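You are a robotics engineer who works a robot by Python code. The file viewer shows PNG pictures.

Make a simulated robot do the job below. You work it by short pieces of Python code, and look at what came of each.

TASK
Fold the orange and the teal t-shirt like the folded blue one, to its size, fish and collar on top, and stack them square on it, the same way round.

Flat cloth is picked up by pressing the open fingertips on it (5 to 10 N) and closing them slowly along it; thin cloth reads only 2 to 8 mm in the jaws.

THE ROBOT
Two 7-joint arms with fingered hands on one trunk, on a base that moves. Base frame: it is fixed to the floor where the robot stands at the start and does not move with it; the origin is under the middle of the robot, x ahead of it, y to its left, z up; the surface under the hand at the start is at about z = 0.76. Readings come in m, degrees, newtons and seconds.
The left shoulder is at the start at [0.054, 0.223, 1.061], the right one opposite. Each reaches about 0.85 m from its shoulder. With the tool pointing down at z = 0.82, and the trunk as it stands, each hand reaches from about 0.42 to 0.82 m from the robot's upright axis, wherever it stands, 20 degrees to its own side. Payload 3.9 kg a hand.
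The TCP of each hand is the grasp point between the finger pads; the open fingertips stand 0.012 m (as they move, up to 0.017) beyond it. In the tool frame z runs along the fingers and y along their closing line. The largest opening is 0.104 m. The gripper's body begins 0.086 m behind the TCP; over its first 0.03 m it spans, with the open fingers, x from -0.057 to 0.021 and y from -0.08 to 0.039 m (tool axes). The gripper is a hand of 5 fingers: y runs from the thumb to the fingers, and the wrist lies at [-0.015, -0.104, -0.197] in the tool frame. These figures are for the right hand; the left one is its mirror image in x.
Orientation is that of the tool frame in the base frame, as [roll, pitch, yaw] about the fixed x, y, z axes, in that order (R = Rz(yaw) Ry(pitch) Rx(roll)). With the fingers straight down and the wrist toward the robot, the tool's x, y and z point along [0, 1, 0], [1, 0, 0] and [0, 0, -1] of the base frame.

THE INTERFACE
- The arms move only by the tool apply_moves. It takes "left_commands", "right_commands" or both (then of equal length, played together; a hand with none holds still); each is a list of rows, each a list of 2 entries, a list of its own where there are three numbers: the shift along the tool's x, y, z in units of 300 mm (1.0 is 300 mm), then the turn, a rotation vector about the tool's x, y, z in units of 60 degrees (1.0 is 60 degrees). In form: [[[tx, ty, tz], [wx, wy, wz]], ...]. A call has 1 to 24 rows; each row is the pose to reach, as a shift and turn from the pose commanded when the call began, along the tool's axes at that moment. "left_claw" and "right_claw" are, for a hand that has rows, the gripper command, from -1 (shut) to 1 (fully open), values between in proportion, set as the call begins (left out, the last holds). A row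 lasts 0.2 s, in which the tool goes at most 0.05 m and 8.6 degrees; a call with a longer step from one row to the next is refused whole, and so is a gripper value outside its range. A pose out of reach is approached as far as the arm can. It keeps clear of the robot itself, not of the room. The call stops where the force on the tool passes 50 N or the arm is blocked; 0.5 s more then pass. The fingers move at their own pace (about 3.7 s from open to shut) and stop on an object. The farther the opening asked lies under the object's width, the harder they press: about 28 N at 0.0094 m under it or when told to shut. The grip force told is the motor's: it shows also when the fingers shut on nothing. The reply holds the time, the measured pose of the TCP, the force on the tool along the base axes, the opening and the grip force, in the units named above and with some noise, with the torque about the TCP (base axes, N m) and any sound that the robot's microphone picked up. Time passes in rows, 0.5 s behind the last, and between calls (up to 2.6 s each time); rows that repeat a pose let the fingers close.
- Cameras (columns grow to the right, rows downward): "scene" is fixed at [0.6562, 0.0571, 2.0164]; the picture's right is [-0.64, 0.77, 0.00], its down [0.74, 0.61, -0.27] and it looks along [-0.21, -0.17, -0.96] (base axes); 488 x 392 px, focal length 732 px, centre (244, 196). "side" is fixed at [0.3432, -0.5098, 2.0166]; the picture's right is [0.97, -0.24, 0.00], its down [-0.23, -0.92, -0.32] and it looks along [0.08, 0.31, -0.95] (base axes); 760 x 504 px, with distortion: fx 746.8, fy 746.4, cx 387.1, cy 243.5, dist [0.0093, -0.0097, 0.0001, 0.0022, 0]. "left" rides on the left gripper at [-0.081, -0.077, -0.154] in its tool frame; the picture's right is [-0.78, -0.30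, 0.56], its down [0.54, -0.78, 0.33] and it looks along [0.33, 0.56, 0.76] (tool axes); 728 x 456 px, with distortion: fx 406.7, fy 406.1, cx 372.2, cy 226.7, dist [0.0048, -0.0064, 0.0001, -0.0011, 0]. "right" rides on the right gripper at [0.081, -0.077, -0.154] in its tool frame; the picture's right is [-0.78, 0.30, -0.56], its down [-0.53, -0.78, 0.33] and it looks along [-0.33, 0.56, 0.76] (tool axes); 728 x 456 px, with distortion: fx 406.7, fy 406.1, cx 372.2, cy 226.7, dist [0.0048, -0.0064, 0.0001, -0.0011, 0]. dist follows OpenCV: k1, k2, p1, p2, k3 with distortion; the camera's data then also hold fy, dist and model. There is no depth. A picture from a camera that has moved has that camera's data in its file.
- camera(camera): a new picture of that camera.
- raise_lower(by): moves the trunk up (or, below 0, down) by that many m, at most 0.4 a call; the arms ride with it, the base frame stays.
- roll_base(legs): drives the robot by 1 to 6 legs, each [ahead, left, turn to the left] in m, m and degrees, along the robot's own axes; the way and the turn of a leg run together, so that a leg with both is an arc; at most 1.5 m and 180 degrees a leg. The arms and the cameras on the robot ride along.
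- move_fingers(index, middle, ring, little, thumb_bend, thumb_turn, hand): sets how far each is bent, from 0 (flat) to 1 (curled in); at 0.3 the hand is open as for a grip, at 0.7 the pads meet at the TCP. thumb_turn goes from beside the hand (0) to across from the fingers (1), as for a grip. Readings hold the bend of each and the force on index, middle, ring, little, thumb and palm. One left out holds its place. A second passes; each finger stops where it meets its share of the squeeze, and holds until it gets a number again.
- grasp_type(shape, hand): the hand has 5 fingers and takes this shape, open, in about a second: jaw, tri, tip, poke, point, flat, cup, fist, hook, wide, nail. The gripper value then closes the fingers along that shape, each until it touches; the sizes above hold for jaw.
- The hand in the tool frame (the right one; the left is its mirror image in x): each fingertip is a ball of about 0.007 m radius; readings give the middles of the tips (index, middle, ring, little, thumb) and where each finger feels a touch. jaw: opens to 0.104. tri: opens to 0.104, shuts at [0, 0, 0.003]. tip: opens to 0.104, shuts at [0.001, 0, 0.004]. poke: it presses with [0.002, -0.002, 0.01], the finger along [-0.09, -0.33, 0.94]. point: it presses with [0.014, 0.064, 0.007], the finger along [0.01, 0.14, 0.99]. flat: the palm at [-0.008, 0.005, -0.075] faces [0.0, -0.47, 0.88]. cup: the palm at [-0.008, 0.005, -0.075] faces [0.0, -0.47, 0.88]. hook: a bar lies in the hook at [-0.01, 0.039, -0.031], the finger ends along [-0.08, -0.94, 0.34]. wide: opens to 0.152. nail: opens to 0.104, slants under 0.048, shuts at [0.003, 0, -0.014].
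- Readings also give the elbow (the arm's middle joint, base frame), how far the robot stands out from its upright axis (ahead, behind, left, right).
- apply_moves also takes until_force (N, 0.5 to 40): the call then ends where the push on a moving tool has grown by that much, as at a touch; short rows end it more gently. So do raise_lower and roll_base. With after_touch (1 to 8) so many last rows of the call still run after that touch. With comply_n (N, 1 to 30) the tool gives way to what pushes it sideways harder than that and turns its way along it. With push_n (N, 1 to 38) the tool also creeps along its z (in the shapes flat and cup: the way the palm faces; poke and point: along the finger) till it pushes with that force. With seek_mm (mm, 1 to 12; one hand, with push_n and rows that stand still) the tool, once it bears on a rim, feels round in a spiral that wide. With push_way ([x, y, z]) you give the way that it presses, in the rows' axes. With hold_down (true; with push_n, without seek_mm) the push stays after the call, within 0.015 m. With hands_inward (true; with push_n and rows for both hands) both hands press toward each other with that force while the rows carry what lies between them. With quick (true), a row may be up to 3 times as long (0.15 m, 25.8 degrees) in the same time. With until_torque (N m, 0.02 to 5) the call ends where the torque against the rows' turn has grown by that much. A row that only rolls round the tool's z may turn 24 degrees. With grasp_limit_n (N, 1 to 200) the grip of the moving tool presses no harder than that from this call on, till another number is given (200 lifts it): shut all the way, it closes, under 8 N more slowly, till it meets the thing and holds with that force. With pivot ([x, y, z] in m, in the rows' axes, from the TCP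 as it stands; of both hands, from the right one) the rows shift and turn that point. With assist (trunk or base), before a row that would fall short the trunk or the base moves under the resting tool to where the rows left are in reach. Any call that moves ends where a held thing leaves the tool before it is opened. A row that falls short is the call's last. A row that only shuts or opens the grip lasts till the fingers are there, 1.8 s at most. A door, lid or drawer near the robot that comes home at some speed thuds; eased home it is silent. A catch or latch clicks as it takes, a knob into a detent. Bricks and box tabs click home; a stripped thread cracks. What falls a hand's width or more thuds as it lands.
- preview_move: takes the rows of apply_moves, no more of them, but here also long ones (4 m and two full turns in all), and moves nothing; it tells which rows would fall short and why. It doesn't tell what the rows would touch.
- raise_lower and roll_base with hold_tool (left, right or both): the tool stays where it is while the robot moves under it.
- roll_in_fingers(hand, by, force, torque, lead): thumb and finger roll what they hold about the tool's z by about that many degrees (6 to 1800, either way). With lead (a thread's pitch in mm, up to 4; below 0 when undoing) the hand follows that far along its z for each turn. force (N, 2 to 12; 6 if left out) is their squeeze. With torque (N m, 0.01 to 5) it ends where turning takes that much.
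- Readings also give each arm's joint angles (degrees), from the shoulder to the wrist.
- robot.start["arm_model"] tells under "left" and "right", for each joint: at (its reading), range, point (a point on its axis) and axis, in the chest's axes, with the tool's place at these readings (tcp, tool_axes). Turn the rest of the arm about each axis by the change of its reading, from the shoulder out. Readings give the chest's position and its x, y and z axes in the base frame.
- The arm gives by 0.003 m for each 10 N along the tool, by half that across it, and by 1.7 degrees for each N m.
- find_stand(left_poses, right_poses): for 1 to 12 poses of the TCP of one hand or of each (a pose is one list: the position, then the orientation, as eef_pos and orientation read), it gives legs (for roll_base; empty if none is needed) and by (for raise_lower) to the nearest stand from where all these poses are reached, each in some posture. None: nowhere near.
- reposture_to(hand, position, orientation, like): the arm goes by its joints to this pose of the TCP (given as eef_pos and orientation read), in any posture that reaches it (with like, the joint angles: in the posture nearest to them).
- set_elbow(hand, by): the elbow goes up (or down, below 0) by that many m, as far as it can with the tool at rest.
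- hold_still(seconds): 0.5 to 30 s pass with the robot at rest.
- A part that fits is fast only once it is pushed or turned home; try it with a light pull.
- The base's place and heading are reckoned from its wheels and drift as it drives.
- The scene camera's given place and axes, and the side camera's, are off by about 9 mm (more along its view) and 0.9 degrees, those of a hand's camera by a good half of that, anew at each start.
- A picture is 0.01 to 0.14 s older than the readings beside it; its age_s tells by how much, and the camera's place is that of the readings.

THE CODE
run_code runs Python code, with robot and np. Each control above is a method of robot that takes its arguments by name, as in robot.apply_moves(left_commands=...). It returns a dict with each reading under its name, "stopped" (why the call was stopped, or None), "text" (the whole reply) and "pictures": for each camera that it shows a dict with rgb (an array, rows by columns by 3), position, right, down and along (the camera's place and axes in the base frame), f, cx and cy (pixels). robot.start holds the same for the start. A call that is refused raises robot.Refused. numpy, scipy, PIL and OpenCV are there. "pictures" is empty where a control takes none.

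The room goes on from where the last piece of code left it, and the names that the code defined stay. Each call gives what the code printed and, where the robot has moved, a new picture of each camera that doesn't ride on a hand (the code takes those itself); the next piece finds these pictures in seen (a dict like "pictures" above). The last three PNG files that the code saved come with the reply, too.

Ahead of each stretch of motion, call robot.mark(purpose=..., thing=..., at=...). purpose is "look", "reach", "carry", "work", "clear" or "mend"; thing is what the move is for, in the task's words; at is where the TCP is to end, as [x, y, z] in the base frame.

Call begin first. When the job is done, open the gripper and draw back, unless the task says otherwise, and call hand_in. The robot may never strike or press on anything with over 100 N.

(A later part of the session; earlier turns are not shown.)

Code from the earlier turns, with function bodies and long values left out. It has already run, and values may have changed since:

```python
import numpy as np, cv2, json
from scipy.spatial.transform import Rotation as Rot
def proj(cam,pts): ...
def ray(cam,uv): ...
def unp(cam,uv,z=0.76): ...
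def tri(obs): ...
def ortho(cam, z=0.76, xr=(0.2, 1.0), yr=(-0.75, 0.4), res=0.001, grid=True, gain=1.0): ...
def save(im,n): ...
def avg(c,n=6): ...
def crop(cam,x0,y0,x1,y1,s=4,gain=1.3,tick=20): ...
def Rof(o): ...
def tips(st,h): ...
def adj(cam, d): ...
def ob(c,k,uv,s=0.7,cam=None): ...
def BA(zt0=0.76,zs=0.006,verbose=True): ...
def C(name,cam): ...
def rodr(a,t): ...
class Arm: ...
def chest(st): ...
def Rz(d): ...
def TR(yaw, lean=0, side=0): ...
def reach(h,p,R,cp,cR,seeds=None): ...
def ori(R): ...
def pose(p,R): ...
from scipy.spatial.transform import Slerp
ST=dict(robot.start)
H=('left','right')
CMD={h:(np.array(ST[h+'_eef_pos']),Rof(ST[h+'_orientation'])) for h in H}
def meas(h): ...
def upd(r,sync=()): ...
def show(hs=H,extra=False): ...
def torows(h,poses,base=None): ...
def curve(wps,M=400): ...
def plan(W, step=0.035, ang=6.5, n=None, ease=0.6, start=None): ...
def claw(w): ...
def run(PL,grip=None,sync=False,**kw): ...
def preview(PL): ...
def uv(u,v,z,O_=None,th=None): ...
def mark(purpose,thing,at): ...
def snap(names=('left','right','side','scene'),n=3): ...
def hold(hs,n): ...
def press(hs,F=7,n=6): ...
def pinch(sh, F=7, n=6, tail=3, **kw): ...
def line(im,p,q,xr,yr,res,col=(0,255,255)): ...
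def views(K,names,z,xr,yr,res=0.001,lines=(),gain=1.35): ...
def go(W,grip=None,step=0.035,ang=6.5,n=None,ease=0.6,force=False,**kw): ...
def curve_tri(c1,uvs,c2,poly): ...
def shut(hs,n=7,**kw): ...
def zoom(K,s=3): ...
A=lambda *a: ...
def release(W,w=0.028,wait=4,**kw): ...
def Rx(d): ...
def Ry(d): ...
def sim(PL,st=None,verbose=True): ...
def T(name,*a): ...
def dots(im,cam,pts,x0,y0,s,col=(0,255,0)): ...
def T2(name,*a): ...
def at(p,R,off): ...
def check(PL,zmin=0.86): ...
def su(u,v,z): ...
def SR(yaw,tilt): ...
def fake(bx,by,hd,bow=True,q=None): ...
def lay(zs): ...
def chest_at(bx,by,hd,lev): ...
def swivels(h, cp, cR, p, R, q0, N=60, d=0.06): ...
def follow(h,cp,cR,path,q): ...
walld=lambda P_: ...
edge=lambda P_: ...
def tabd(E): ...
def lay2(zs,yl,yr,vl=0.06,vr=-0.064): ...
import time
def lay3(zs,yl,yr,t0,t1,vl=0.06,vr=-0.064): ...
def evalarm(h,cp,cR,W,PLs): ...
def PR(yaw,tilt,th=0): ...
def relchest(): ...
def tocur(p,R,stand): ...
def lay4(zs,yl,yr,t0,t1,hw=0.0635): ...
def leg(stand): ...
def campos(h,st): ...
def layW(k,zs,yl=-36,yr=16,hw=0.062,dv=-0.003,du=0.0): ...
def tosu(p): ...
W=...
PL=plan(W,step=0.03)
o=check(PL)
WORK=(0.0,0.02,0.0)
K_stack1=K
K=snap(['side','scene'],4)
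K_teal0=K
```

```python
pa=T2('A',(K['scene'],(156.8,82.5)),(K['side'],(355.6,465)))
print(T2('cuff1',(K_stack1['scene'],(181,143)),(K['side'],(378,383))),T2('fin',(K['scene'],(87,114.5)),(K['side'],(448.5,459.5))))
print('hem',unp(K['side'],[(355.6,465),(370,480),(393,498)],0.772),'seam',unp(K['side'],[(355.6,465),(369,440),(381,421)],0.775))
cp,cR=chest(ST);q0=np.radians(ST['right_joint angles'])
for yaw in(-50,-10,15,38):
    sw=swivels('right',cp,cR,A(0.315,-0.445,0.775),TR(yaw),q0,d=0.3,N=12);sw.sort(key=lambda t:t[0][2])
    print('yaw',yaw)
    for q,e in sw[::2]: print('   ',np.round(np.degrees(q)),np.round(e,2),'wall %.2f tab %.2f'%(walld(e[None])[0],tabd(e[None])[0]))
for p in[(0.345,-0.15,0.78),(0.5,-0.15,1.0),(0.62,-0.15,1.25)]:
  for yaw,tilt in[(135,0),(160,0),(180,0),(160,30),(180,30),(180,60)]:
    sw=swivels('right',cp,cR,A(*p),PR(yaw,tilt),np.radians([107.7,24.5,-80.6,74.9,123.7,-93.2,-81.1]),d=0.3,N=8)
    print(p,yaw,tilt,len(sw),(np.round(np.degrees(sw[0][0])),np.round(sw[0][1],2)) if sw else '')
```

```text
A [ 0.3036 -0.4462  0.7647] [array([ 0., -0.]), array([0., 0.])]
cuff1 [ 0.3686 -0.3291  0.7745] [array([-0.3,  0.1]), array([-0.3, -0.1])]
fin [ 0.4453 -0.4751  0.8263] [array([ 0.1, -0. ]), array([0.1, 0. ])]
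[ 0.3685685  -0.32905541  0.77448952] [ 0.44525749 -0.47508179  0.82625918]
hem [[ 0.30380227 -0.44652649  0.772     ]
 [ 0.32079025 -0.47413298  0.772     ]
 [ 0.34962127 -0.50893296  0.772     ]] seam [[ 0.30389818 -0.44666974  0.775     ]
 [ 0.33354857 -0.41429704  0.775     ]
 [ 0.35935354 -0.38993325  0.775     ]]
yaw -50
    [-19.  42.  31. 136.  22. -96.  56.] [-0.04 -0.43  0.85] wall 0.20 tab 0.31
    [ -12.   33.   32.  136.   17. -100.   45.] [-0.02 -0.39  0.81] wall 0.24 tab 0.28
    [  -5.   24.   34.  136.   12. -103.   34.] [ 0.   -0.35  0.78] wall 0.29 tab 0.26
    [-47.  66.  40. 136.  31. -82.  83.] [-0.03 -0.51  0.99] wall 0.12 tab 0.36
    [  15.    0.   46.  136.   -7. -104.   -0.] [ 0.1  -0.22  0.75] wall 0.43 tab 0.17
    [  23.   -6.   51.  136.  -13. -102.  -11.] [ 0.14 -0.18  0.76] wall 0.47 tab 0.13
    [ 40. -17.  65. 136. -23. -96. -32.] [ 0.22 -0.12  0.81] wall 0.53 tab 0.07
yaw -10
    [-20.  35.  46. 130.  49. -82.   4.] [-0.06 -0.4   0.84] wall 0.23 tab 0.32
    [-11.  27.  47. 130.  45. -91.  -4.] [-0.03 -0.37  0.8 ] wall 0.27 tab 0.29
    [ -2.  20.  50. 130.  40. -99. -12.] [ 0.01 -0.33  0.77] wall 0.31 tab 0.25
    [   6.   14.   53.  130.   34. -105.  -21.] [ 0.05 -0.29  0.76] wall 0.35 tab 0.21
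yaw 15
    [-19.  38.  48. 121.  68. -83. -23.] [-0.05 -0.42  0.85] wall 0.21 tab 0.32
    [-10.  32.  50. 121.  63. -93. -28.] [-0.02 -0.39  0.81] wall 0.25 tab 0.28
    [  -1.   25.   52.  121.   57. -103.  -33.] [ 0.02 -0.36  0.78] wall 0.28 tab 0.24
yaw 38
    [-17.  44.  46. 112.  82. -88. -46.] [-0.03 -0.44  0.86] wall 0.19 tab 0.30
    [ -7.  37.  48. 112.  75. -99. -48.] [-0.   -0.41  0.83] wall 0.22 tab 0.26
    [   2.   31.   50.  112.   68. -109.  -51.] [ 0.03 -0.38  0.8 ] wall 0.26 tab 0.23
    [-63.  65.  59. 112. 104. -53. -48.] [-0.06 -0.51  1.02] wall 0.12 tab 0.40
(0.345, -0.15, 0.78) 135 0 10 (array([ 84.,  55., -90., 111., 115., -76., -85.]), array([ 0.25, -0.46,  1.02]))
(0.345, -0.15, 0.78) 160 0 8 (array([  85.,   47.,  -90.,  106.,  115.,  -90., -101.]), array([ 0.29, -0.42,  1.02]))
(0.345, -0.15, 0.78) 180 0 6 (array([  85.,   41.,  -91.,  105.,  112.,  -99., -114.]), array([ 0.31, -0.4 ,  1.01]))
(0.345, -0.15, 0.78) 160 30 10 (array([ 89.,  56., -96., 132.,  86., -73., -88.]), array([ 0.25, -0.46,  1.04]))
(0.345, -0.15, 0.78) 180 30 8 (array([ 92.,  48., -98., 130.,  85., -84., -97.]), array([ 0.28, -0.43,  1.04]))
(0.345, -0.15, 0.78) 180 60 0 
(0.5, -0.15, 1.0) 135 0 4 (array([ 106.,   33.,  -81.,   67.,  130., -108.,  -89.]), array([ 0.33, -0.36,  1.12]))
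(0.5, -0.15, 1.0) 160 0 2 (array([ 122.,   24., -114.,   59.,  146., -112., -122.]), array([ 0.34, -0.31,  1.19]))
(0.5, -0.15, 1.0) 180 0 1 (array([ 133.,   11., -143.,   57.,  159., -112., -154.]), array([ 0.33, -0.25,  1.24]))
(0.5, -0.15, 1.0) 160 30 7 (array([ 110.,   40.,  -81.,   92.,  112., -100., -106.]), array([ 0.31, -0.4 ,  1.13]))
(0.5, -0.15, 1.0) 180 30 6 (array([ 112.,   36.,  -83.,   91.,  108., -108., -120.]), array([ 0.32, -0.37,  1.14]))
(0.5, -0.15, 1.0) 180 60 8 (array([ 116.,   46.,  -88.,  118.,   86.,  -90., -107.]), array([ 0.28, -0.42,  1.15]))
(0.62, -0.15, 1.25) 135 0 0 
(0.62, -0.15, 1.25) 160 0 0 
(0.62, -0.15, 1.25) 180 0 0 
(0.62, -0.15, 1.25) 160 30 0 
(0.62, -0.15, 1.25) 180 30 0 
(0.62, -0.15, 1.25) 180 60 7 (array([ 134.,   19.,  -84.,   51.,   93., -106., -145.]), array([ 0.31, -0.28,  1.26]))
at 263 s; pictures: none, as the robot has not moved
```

```python
CMD['right']=(meas('right')[0],meas('right')[1])
pa=A(0.3036,-0.4462,0);du=Rz(36)@A(1,0,0);dv=Rz(36)@A(0,-1,0)
gA=pa+0.020*du+0.018*dv
print(gA)
W={'right':[(A(0.50,-0.33,0.96),TR(28,12)),(gA+A(0.02,0.0,0.89),TR(34,3)),(gA+A(0,0,0.84),TR(36))]}
PL=plan(W,step=0.035);o=sim(PL);E,Wr,Q=o['right']
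for e,q in zip(E,Q): print(np.round(e,2),np.round(q),'wall %.2f tab %.2f'%(walld(e[None])[0],tabd(e[None])[0]))
print(preview(PL)['text'][:500])
W2={'right':W['right']+[(gA+A(0,0,0.774),TR(36)),(A(0.37,-0.41,0.95),TR(36,10)),(A(0.42,-0.36,1.15),TR(36,35)),(A(0.44,-0.27,1.35),TR(36,50)),(A(0.46,-0.2,1.25),TR(38,50)),(A(0.58,-0.02,1.02),TR(40,40)),(A(0.72,0.16,0.80),TR(42,35))]}
PL=plan(W2,step=0.04);o=sim(PL);E,Wr,Q=o['right']
for (p,R),e,q in list(zip(PL['right'],E,Q))[16::3]: print(np.round(p,2),np.round(e,2),np.round(q),'wall %.2f tab %.2f'%(walld(e[None])[0],tabd(e[None])[0]))
```

```text
[ 0.33036047 -0.4490066   0.        ]
right elbow min z 0.841 min y -0.462 end [ 0.042 -0.434  0.841] wrist end [ 0.281 -0.503  0.993] minz 0.993 q [   2.   42.   49.  113.   77. -107.  -39.] err 0.0000
[ 0.32 -0.3   0.91] [ 63.  20. -20.  96.  35. -75.   2.] wall 0.36 tab 0.15
[ 0.31 -0.31  0.91] [ 62.  21. -18.  98.  37. -77.   1.] wall 0.35 tab 0.15
[ 0.3  -0.33  0.91] [ 61.  24. -17. 100.  39. -79.   1.] wall 0.34 tab 0.15
[ 0.3  -0.34  0.9 ] [ 60.  26. -15. 102.  42. -81.   0.] wall 0.32 tab 0.14
[ 0.29 -0.35  0.9 ] [ 58.  29. -12. 103.  46. -83.  -0.] wall 0.31 tab 0.14
[ 0.27 -0.37  0.9 ] [ 56.  32. -10. 105.  49. -85.  -1.] wall 0.29 tab 0.14
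[ 0.26 -0.39  0.9 ] [ 54.  35.  -7. 107.  53. -87.  -2.] wall 0.27 tab 0.14
[ 0.24 -0.4   0.9 ] [ 51.  39.  -3. 108.  57. -88.  -4.] wall 0.26 tab 0.14
[ 0.23 -0.42  0.9 ] [ 48.  42.   1. 109.  61. -90.  -5.] wall 0.24 tab 0.14
[ 0.21 -0.43  0.9 ] [ 44.  45.   5. 110.  65. -92.  -7.] wall 0.22 tab 0.15
[ 0.19 -0.44  0.9 ] [ 40.  48.  10. 110.  69. -94.  -9.] wall 0.21 tab 0.15
[ 0.16 -0.45  0.89] [ 34.  50.  16. 111.  73. -95. -12.] wall 0.20 tab 0.16
[ 0.14 -0.46  0.89] [ 28.  51.  23. 112.  76. -97. -15.] wall 0.19 tab 0.17
[ 0.12 -0.46  0.88] [ 23.  51.  30. 112.  78. -99. -18.] wall 0.19 tab 0.18
[ 0.1  -0.46  0.88] [  18.   50.   36.  112.   79. -102.  -22.] wall 0.18 tab 0.19
[ 0.09 -0.46  0.87] [  14.   49.   41.  112.   80. -104.  -26.] wall 0.19 tab 0.20
[ 0.08 -0.46  0.87] [  10.   48.   45.  112.   81. -106.  -29.] wall 0.19 tab 0.20
[ 0.06 -0.45  0.86] [   7.   47.   48.  112.   80. -108.  -33.] wall 0.19 tab 0.21
[ 0.05 -0.44  0.85] [   5.   45.   49.  113.   79. -108.  -35.] wall 0.20 tab 0.22
[ 0.05 -0.44  0.84] [   3.   43.   49.  113.   78. -108.  -37.] wall 0.20 tab 0.22
[ 0.04 -0.43  0.84] [   2.   42.   49.  113.   77. -107.  -39.] wall 0.21 tab 0.23
every row is in reach
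right fingertips at the last pose, as now bent (base frame): [[0.345, -0.431, 0.835], [0.355, -0.445, 0.835], [0.365, -0.457, 0.839], [0.376, -0.469, 0.852], [0.312, -0.463, 0.836]]
right elbow min z 0.817 min y -0.505 end [ 0.343 -0.168  0.927] wrist end [0.621 0.051 0.885] minz 0.885 q [ 70.  -2. -62.  44.  56. -16.  -6.] err 0.0002
[ 0.41 -0.41  0.92] [ 0.11 -0.46  0.88] [  19.   50.   35.  112.   79. -101.  -21.] wall 0.18 tab 0.19
[ 0.34 -0.45  0.87] [ 0.05 -0.44  0.85] [   5.   45.   49.  113.   79. -108.  -35.] wall 0.20 tab 0.22
[ 0.33 -0.45  0.79] [ 0.02 -0.41  0.82] [  -1.   36.   47.  111.   73. -101.  -46.] wall 0.23 tab 0.24
[ 0.36 -0.42  0.9 ] [ 0.07 -0.44  0.85] [  10.   44.   47.  115.   82. -107.  -31.] wall 0.20 tab 0.20
[ 0.39 -0.4   1.01] [ 0.12 -0.47  0.9 ] [  25.   53.   42.  113.   92. -104.  -18.] wall 0.18 tab 0.19
[ 0.41 -0.37  1.12] [ 0.15 -0.49  0.95] [ 42.  60.  31. 109.  97. -93. -10.] wall 0.16 tab 0.21
[ 0.43 -0.33  1.23] [ 0.17 -0.51  1.03] [ 69.  68.   6. 104. 101. -82.  -2.] wall 0.15 tab 0.28
[ 0.44 -0.28  1.34] [ 0.23 -0.48  1.1 ] [101.  58. -14.  96.  93. -83.   7.] wall 0.18 tab 0.34
[ 0.45 -0.22  1.28] [ 0.23 -0.48  1.05] [ 84.  59. -12. 113.  88. -69.  15.] wall 0.18 tab 0.29
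[ 0.49 -0.15  1.19] [ 0.24 -0.46  1.01] [ 73.  55. -17. 122.  76. -62.  20.] wall 0.19 tab 0.25
[ 0.53 -0.09  1.11] [ 0.27 -0.43  0.97] [ 68.  46. -28. 122.  61. -58.  22.] wall 0.23 tab 0.21
[ 0.57 -0.04  1.04] [ 0.29 -0.38  0.94] [ 65.  36. -36. 115.  49. -55.  21.] wall 0.28 tab 0.18
[0.61 0.02 0.98] [ 0.3  -0.34  0.91] [ 62.  27. -43. 105.  41. -49.  19.] wall 0.33 tab 0.15
[0.64 0.06 0.92] [ 0.31 -0.29  0.9 ] [ 61.  19. -47.  92.  37. -41.  15.] wall 0.37 tab 0.14
[0.67 0.1  0.87] [ 0.32 -0.25  0.89] [ 62.  12. -51.  77.  37. -33.  11.] wall 0.42 tab 0.13
[0.7  0.13 0.83] [ 0.33 -0.21  0.9 ] [ 65.   5. -55.  61.  41. -25.   5.] wall 0.46 tab 0.14
[0.72 0.16 0.8 ] [ 0.34 -0.17  0.93] [ 70.  -2. -62.  44.  56. -16.  -6.] wall 0.50 tab 0.17
at 263 s; pictures: scene, side
```

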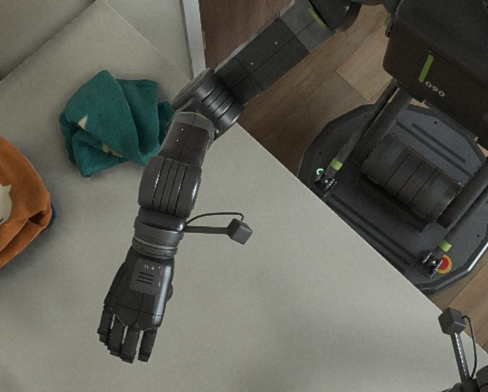

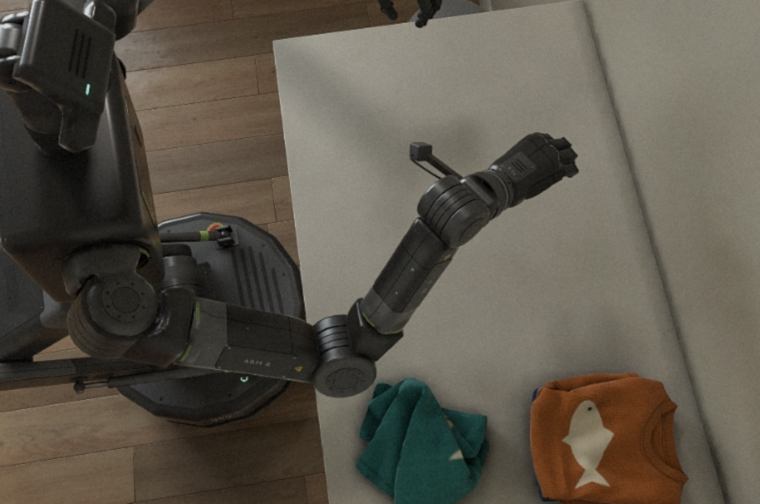

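```python
mark('reach','teal t-shirt',gA+A(0,0,0.84))
go(W,grip={'right':0.024},step=0.035);show(['right'],True)
K=snap(['right','scene','side'],3)
save(np.clip(cv2.resize(K['right']['rgb'],None,fx=1.8,fy=1.8)*1.5,0,255).astype(np.uint8),'c.png')
save(np.hstack([views(K,['right'],0.768,(0.26,0.44),(-0.54,-0.34),0.0003,gain=1.8),views(K_teal0,['side'],0.768,(0.26,0.44),(-0.54,-0.34),0.0003,gain=1.8)]),'b.png')
```

```text
t=267.9 stopped: None
  r [0.3312, -0.4492, 0.8389] [-179.9, -0.1, 126.1] F [-0.2, -0.1, 0.0] w 0.0238 g 0.1 elb [0.009, -0.461, 0.872]
    ff [0.0, 0.1, 0.0, 0.1, 0.1, 0.1] tips [[0.0053, 0.0192, 0.0037], [-0.0105, 0.0191, 0.0039], [-0.0265, 0.0201, -0.0001], [-0.0427, 0.0223, -0.0127], [0.0007, -0.0204, 0.0027]] q [-7.9, 48.7, 48.2, 113.2, 83.2, -97.1, -36.5]
at 268 s; pictures: scene, side, c.png, b.png
```

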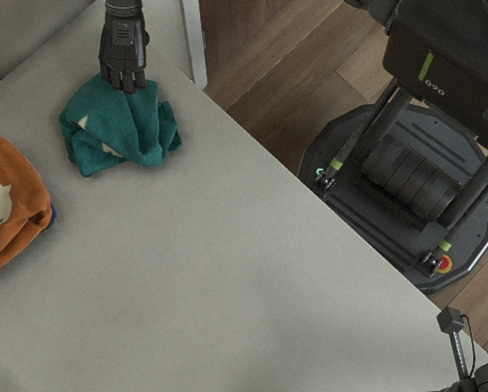

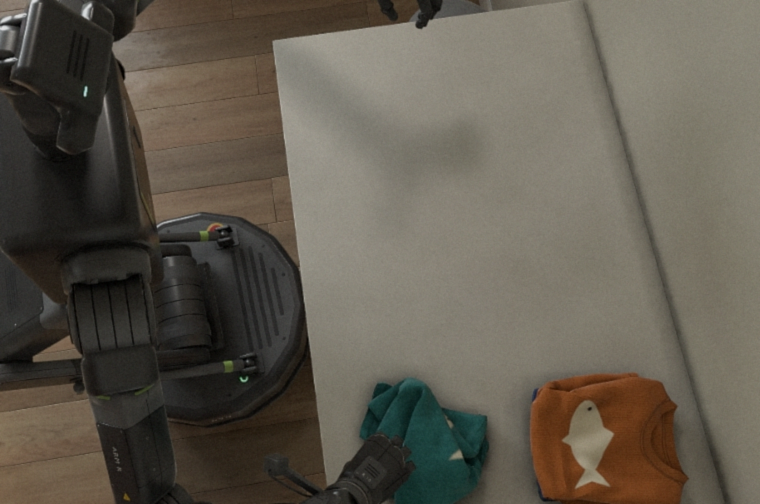

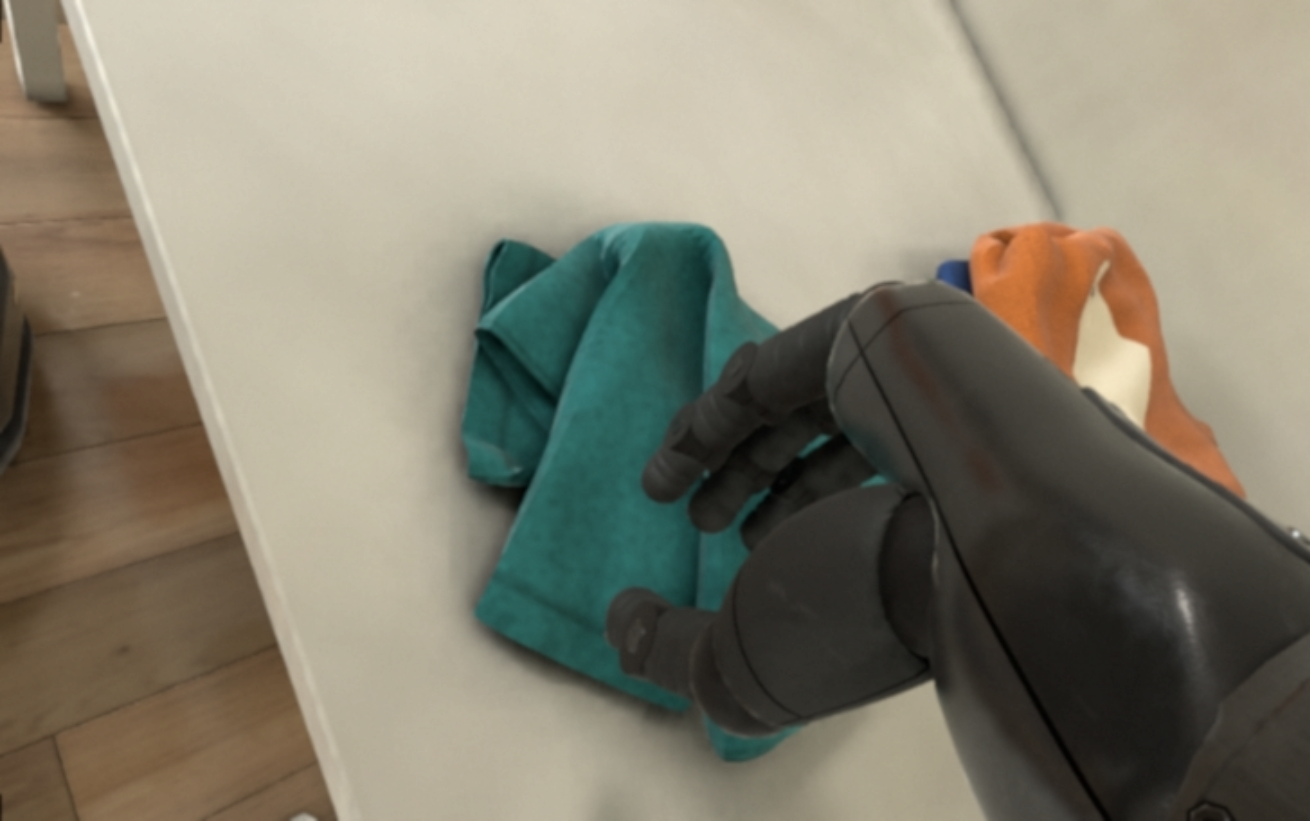

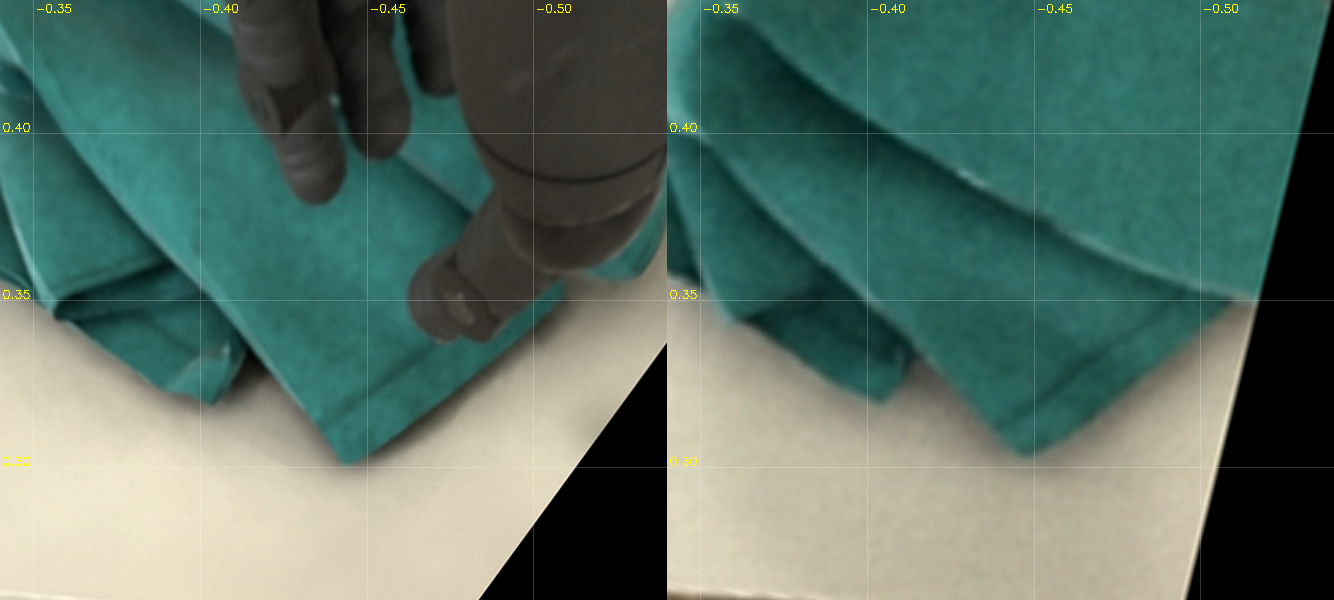

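```python
gA=A(0.3295,-0.4465,0)
mark('reach','teal t-shirt',gA+A(0,0,0.775))
go({'right':[(gA+A(0,0,0.7765),TR(38))]},step=0.016);show(['right'])
press(['right'],6,4);show(['right'],True)
K=snap(['right'],1);im1=K['right']['rgb']
mark('work','teal t-shirt',gA+A(0,0,0.773))
pinch({'right':0.0},F=6,n=6,tail=2,grasp_limit_n=8);show(['right'],True)
K=snap(['right'],1)
save(np.clip(np.hstack([im1,K['right']['rgb']])*1.5,0,255).astype(np.uint8),'c.png')
```

```text
t=269.5 stopped: None
  r [0.3304, -0.4458, 0.7764] [180.0, -0.1, 127.8] F [-0.2, -0.4, 1.9] w 0.0238 g 0.0 elb [-0.0071, -0.439, 0.85]
t=270.9 stopped: None
  r [0.3304, -0.446, 0.7751] [179.8, 0.1, 127.8] F [-0.1, -0.6, 6.1] w 0.0237 g 0.0 elb [-0.008, -0.438, 0.849]
    ff [0.1, 0.0, 0.0, 0.0, 0.1, 0.0] tips [[0.0053, 0.0192, 0.0037], [-0.0105, 0.0191, 0.0039], [-0.0281, 0.0188, 0.0], [-0.0427, 0.0223, -0.0127], [0.0007, -0.0204, 0.0027]] q [-10.6, 42.9, 43.8, 110.6, 78.6, -91.4, -45.1]
t=273.9 stopped: None
  r [0.3305, -0.4462, 0.7761] [179.9, 0.0, 127.8] F [-0.4, 0.2, 6.1] w 0.0 g 8.2 elb [-0.007, -0.439, 0.85]
    ff [0.0, 0.1, 0.0, 0.0, 0.1, 0.0] tips [[0.0071, 0.005, 0.0054], [-0.0102, 0.0049, 0.0043], [-0.0276, 0.0002, -0.0009], [-0.0418, 0.0017, -0.0118], [-0.0005, -0.0083, 0.0038]] q [-10.5, 43.1, 43.7, 110.5, 78.7, -91.5, -45.0]
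at 274 s; pictures: scene, side, c.png
```

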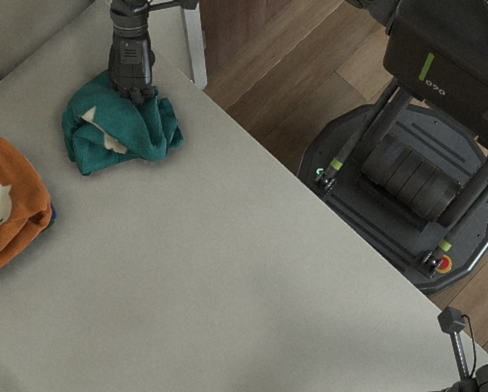

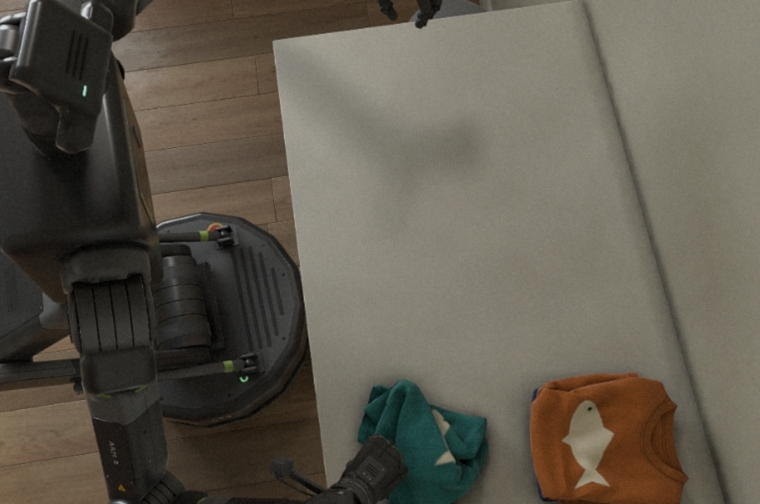

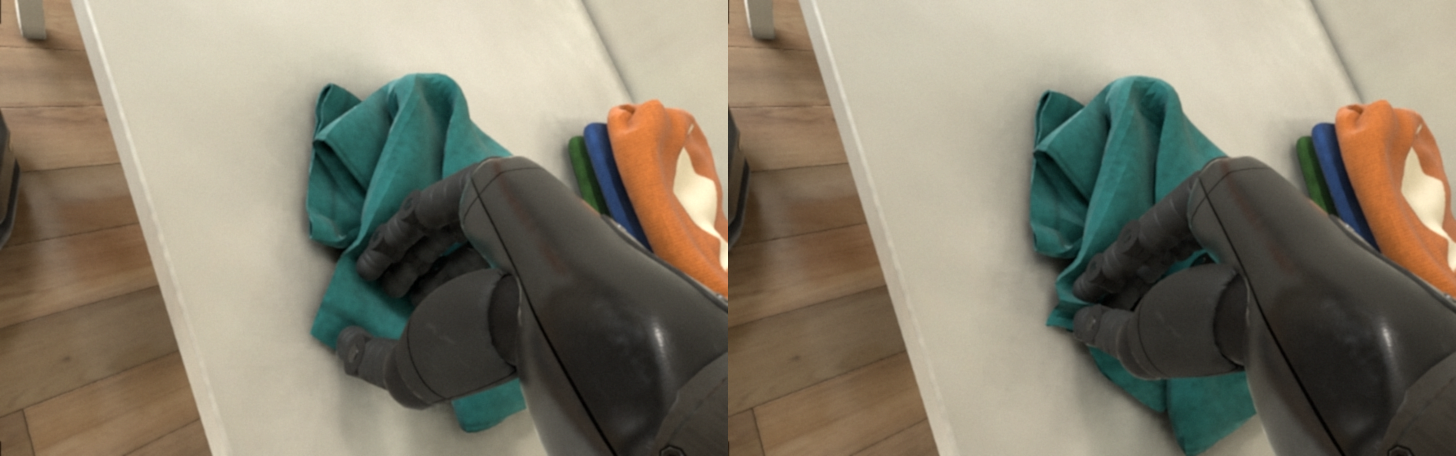

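```python
W={'right':[(A(0.345,-0.435,0.85),TR(38,2)),(A(0.385,-0.40,0.98),TR(38,12)),(A(0.42,-0.36,1.15),TR(38,32)),(A(0.44,-0.27,1.35),TR(38,50))]}
PL=plan(W,step=0.035);o=check(PL)
mark('work','teal t-shirt',W['right'][-1][0])
go(W,step=0.035);show(['right'],True)
K=snap(['right','left','scene','side'],1)
save(np.clip(np.hstack([K['left']['rgb'],K['right']['rgb']])*1.4,0,255).astype(np.uint8),'c.png')
```

```text
right elbow min z 0.853 min y -0.530 end [ 0.045 -0.497  1.219] wrist end [ 0.321 -0.382  1.394] minz 0.940 q [ 17. 114.  31.  96. 149. -39. -20.] err 0.0002
t=280.0 stopped: None
  r [0.4393, -0.2709, 1.3493] [130.0, -0.3, 127.8] F [-0.6, -0.5, -0.8] w 0.0 g 7.9 elb [0.05, -0.5, 1.213]
    ff [0.0, 0.1, 0.0, 0.0, 0.1, 0.0] tips [[0.0071, 0.005, 0.0054], [-0.0097, 0.0056, 0.0036], [-0.0283, 0.0005, -0.0001], [-0.0418, 0.0017, -0.0118], [-0.0007, -0.0077, 0.0029]] q [16.2, 113.3, 34.4, 96.7, 145.2, -40.4, -16.4]
at 280 s; pictures: scene, side, c.png
```

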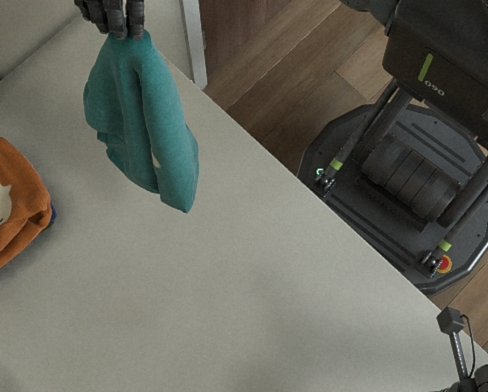

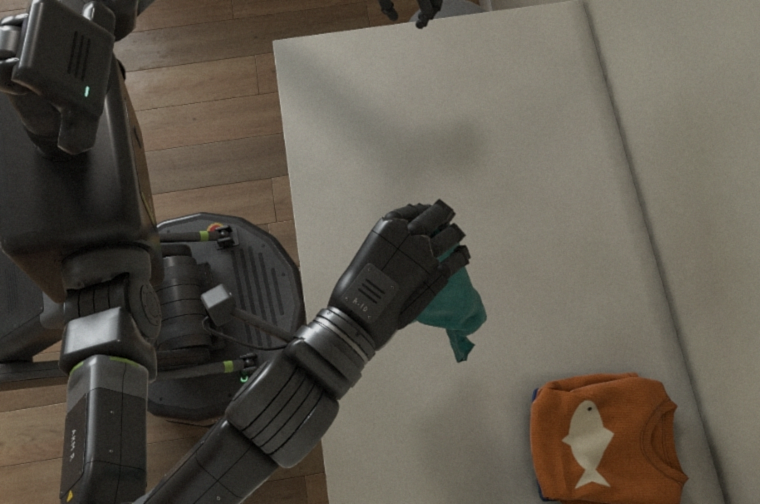

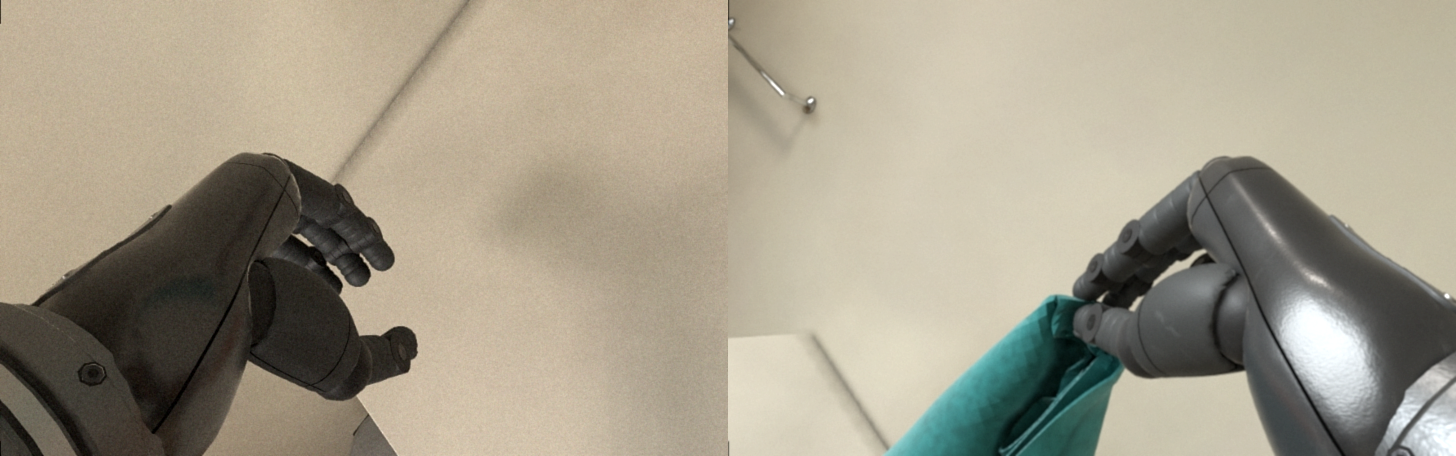

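```python
save(np.hstack([crop(K['scene'],65,10,215,225,s=4,gain=1.8),crop(K['side'],390,210,520,382,s=5,gain=1.8)]),'a.png')
save(crop(K['right'],130,250,450,456,s=4,gain=1.4),'c.png')
for z in(0.76,0.8,0.9,1.0,1.1,1.2,1.3): print(z,np.round(proj(K['scene'],A(0.445,-0.265,z))),np.round(proj(K['side'],A(0.445,-0.265,z))))
```

```text
0.76 [[180. 198.]] [[413. 336.]]
0.8 [[178. 192.]] [[413. 332.]]
0.9 [[173. 174.]] [[415. 318.]]
1.0 [[167. 153.]] [[418. 302.]]
1.1 [[159. 128.]] [[421. 282.]]
1.2 [[150.  97.]] [[424. 258.]]
1.3 [[139.  59.]] [[429. 228.]]
at 280 s; pictures: a.png, c.png
```

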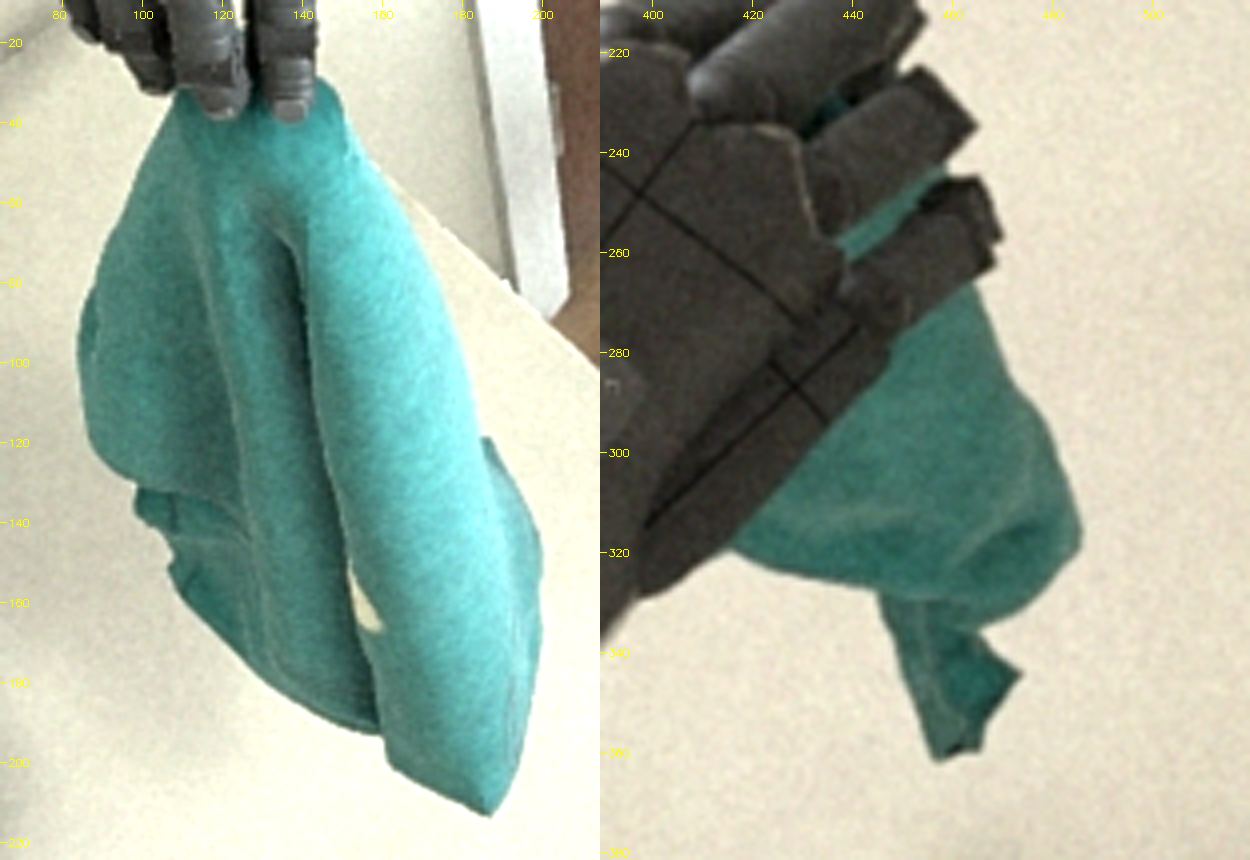

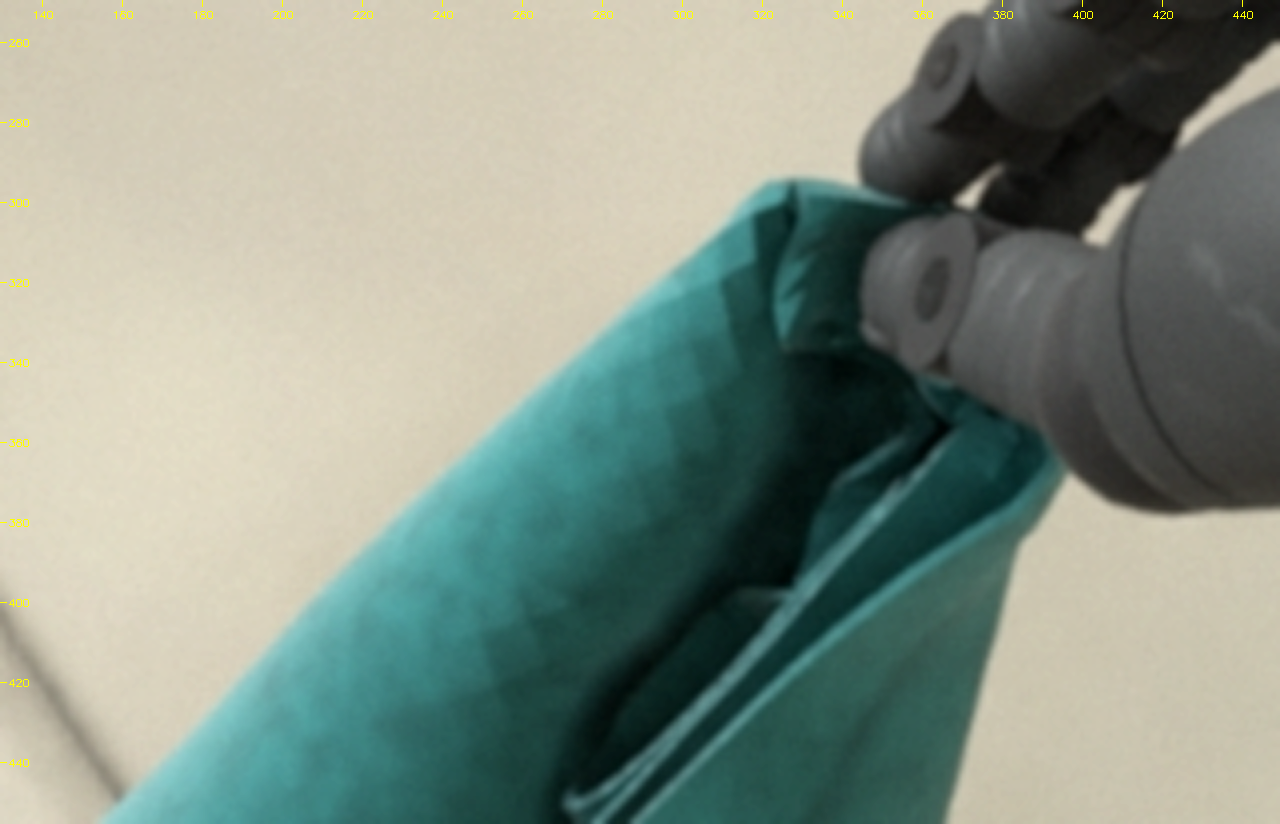

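```python
Wr_=[(A(0.41,-0.33,1.33),TR(42,48)),(A(0.395,-0.33,1.25),TR(46,42)),(A(0.43,-0.26,1.15),TR(50,35)),(A(0.51,-0.12,1.01),TR(54,22)),(A(0.60,0.03,0.88),TR(55,8)),(A(0.655,0.125,0.81),TR(55,0)),(A(0.665,0.14,0.787),TR(55,-3))]
pl,Rl=meas('left');CMD['left']=(pl,Rl)
Wl_=[(pl+(A(0.52,0.34,0.99)-pl)*min(1,(i+1)/5+1e-3*i),Slerp([0,1],Rot.from_matrix([Rl,TR(-60,10)]))(min(1,(i+1)/5)).as_matrix()) for i in range(7)]
Wl_=[(p+A(0,0.0002*i,0),R) for i,(p,R) in enumerate(Wl_)]
W={'right':Wr_,'left':Wl_}
PL=plan(W,step=0.035);o=check(PL);print(walld(o['right'][0]).min(),len(PL['left']));print(preview(PL)['text'][:600])
```

```text
right elbow min z 1.087 min y -0.531 end [ 0.315 -0.38   1.149] wrist end [ 0.507 -0.13   0.981] minz 0.981 q [-63. 144.  63. 102.  85. -28.  21.] err 0.2335
left elbow min z 0.997 min y 0.465 end [0.215 0.513 1.001] wrist end [0.484 0.432 1.129] minz 1.127 q [ 71.  57. -30.  87. 101. -88. -36.] err 0.0002
0.1111063885139274 33
right hand would fall short: row 18, 19, 20, 21, 22, 23, 24 (row 18: joint 1, 2 at its end (1 is at the shoulder); short by 0.047 m and 3.0 degrees; the last pose is in reach with the trunk moved by -0.1 m; with assist the robot looks for a place from which the rows are in reach)
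left fingertips at the last pose, as now bent (base frame): [[0.526, 0.32, 0.99], [0.54, 0.329, 0.99], [0.555, 0.336, 0.993], [0.568, 0.345, 1.006], [0.509, 0.362, 0.983]]
right fingertips at the last pose, as now bent (base frame): [[0.662, 0.147, 0.781], [0.676, 0.139, 0.782], [0.687, 0.124, 0.786], [0.7, 0.118, 0.7
at 281 s; pictures: scene, side
```

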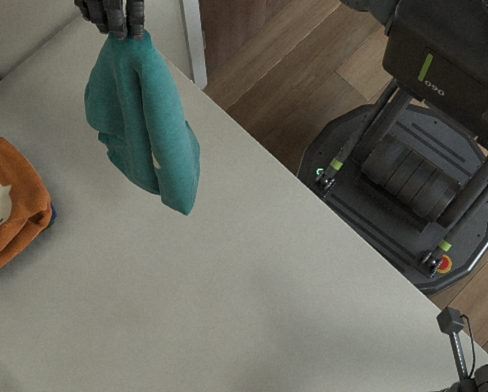

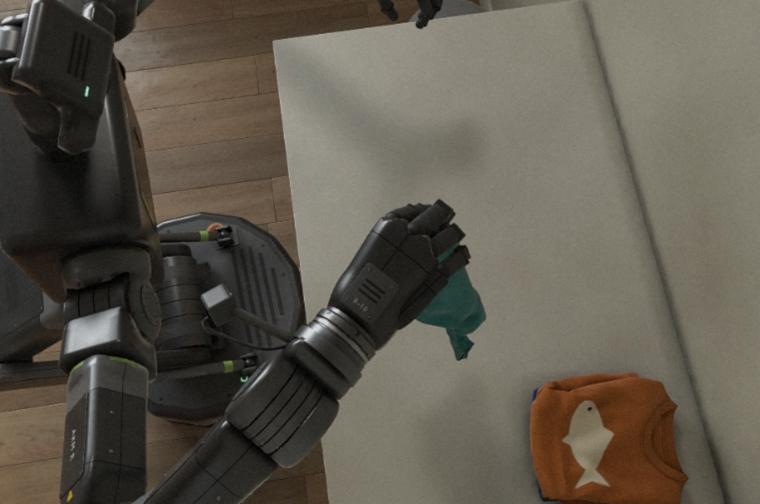

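```python
cp,cR=chest(ST);q0=np.radians(ST['right_joint angles'])
sw=swivels('right',cp,cR,*meas('right'),q0,d=0.2,N=16)
for q,e in sw:
    E,Wr,er,Q=follow('right',cp,cR,PL['right'],q)
    print(np.round(np.degrees(q)),np.round(e,3),'wall %.3f'%walld(e[None])[0],'| lay err %.3f wall %.3f tab %.3f'%(er,walld(E).min(),tabd(E).min()),np.round(Q[-1]))
```

```text
[ 16. 113.  34.  97. 145. -40. -17.] [ 0.051 -0.5    1.212] wall 0.140 | lay err 0.232 wall 0.111 tab 0.372 [-63. 144.  63. 102.  85. -27.  20.]
[ 11. 111.  42.  97. 140. -42. -13.] [ 0.061 -0.505  1.201] wall 0.137 | lay err 0.232 wall 0.111 tab 0.372 [-63. 144.  63. 102.  85. -27.  20.]
[  5. 109.  50.  97. 135. -44. -10.] [ 0.072 -0.508  1.192] wall 0.134 | lay err 0.232 wall 0.111 tab 0.372 [-63. 144.  63. 102.  85. -27.  20.]
[ -1. 108.  58.  97. 131. -46.  -7.] [ 0.081 -0.51   1.184] wall 0.133 | lay err 0.232 wall 0.111 tab 0.371 [-63. 144.  63. 102.  85. -27.  20.]
[ -7. 107.  66.  97. 128. -48.  -5.] [ 0.09  -0.512  1.177] wall 0.132 | lay err 0.232 wall 0.111 tab 0.371 [-63. 144.  63. 102.  85. -27.  20.]
[-14. 106.  74.  97. 125. -50.  -4.] [ 0.099 -0.513  1.17 ] wall 0.132 | lay err 0.232 wall 0.111 tab 0.371 [-63. 144.  63. 102.  85. -27.  20.]
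[-21. 106.  83.  97. 123. -51.  -2.] [ 0.107 -0.513  1.164] wall 0.133 | lay err 0.232 wall 0.111 tab 0.371 [-63. 144.  63. 102.  85. -27.  20.]
[-28. 105.  91.  97. 120. -53.  -1.] [ 0.115 -0.513  1.158] wall 0.133 | lay err 0.232 wall 0.111 tab 0.370 [-63. 144.  63. 102.  85. -27.  20.]
[-35. 106. 100.  97. 118. -55.   0.] [ 0.123 -0.513  1.153] wall 0.134 | lay err 0.232 wall 0.111 tab 0.368 [-63. 144.  63. 102.  85. -27.  20.]
[-42. 106. 108.  97. 116. -57.   1.] [ 0.132 -0.512  1.147] wall 0.136 | lay err 0.232 wall 0.111 tab 0.359 [-63. 144.  63. 102.  85. -27.  20.]
[-48. 107. 117.  97. 113. -59.   3.] [ 0.142 -0.511  1.141] wall 0.138 | lay err 0.232 wall 0.111 tab 0.359 [-63. 144.  63. 102.  85. -27.  20.]
[-55. 108. 126.  97. 110. -61.   4.] [ 0.152 -0.509  1.135] wall 0.141 | lay err 0.232 wall 0.111 tab 0.359 [-63. 144.  63. 102.  85. -27.  20.]
[-61. 110. 134.  97. 108. -64.   5.] [ 0.165 -0.506  1.129] wall 0.146 | lay err 0.232 wall 0.111 tab 0.359 [-63. 144.  63. 102.  85. -27.  20.]
[ 20. 116.  28.  97. 152. -39. -21.] [ 0.04  -0.495  1.223] wall 0.145 | lay err 0.232 wall 0.111 tab 0.372 [-63. 144.  63. 102.  85. -27.  20.]
[ 23. 119.  22.  97. 159. -37. -27.] [ 0.029 -0.487  1.235] wall 0.151 | lay err 0.232 wall 0.110 tab 0.390 [-63. 144.  63. 102.  85. -27.  20.]
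at 281 s; pictures: none, as the robot has not moved
```

```python
rng=np.random.default_rng(1);good=[]
tail=[(A(0.51,-0.12,1.01),TR(52,22)),(A(0.60,0.03,0.88),TR(55,8)),(A(0.655,0.125,0.81),TR(55,0)),(A(0.665,0.14,0.787),TR(55,-3))]
t0=time.time()
while time.time()-t0<25:
    x1=rng.uniform(0.40,0.50);y1=rng.uniform(-0.42,-0.27);z1=rng.uniform(1.2,1.32)
    x2=rng.uniform(0.42,0.50);y2=rng.uniform(-0.36,-0.22);z2=rng.uniform(1.10,1.17)
    a1=rng.uniform(10,50);l1=rng.uniform(25,75);a2=rng.uniform(20,55);l2=rng.uniform(20,60)
    w=[(A(x1,y1,z1),TR(a1,l1)),(A(x2,y2,z2),TR(a2,l2))]+tail
    P_=plan({'right':w},step=0.03)['right']
    E,Wr,er,Q=follow('right',cp,cR,P_,q0)
    if er<0.002: good.append((np.round([x1,y1,z1,a1,l1,x2,y2,z2,a2,l2],2),round(walld(E).min(),3),round(tabd(E).min(),3),np.round(Q[-1]),round(np.abs(np.diff(Q,axis=0)).max()),w))
print(len(good))
for g in sorted(good,key=lambda g:g[4])[:15]: print(*g[:5])
```

```text
0
at 281 s; pictures: none, as the robot has not moved
```

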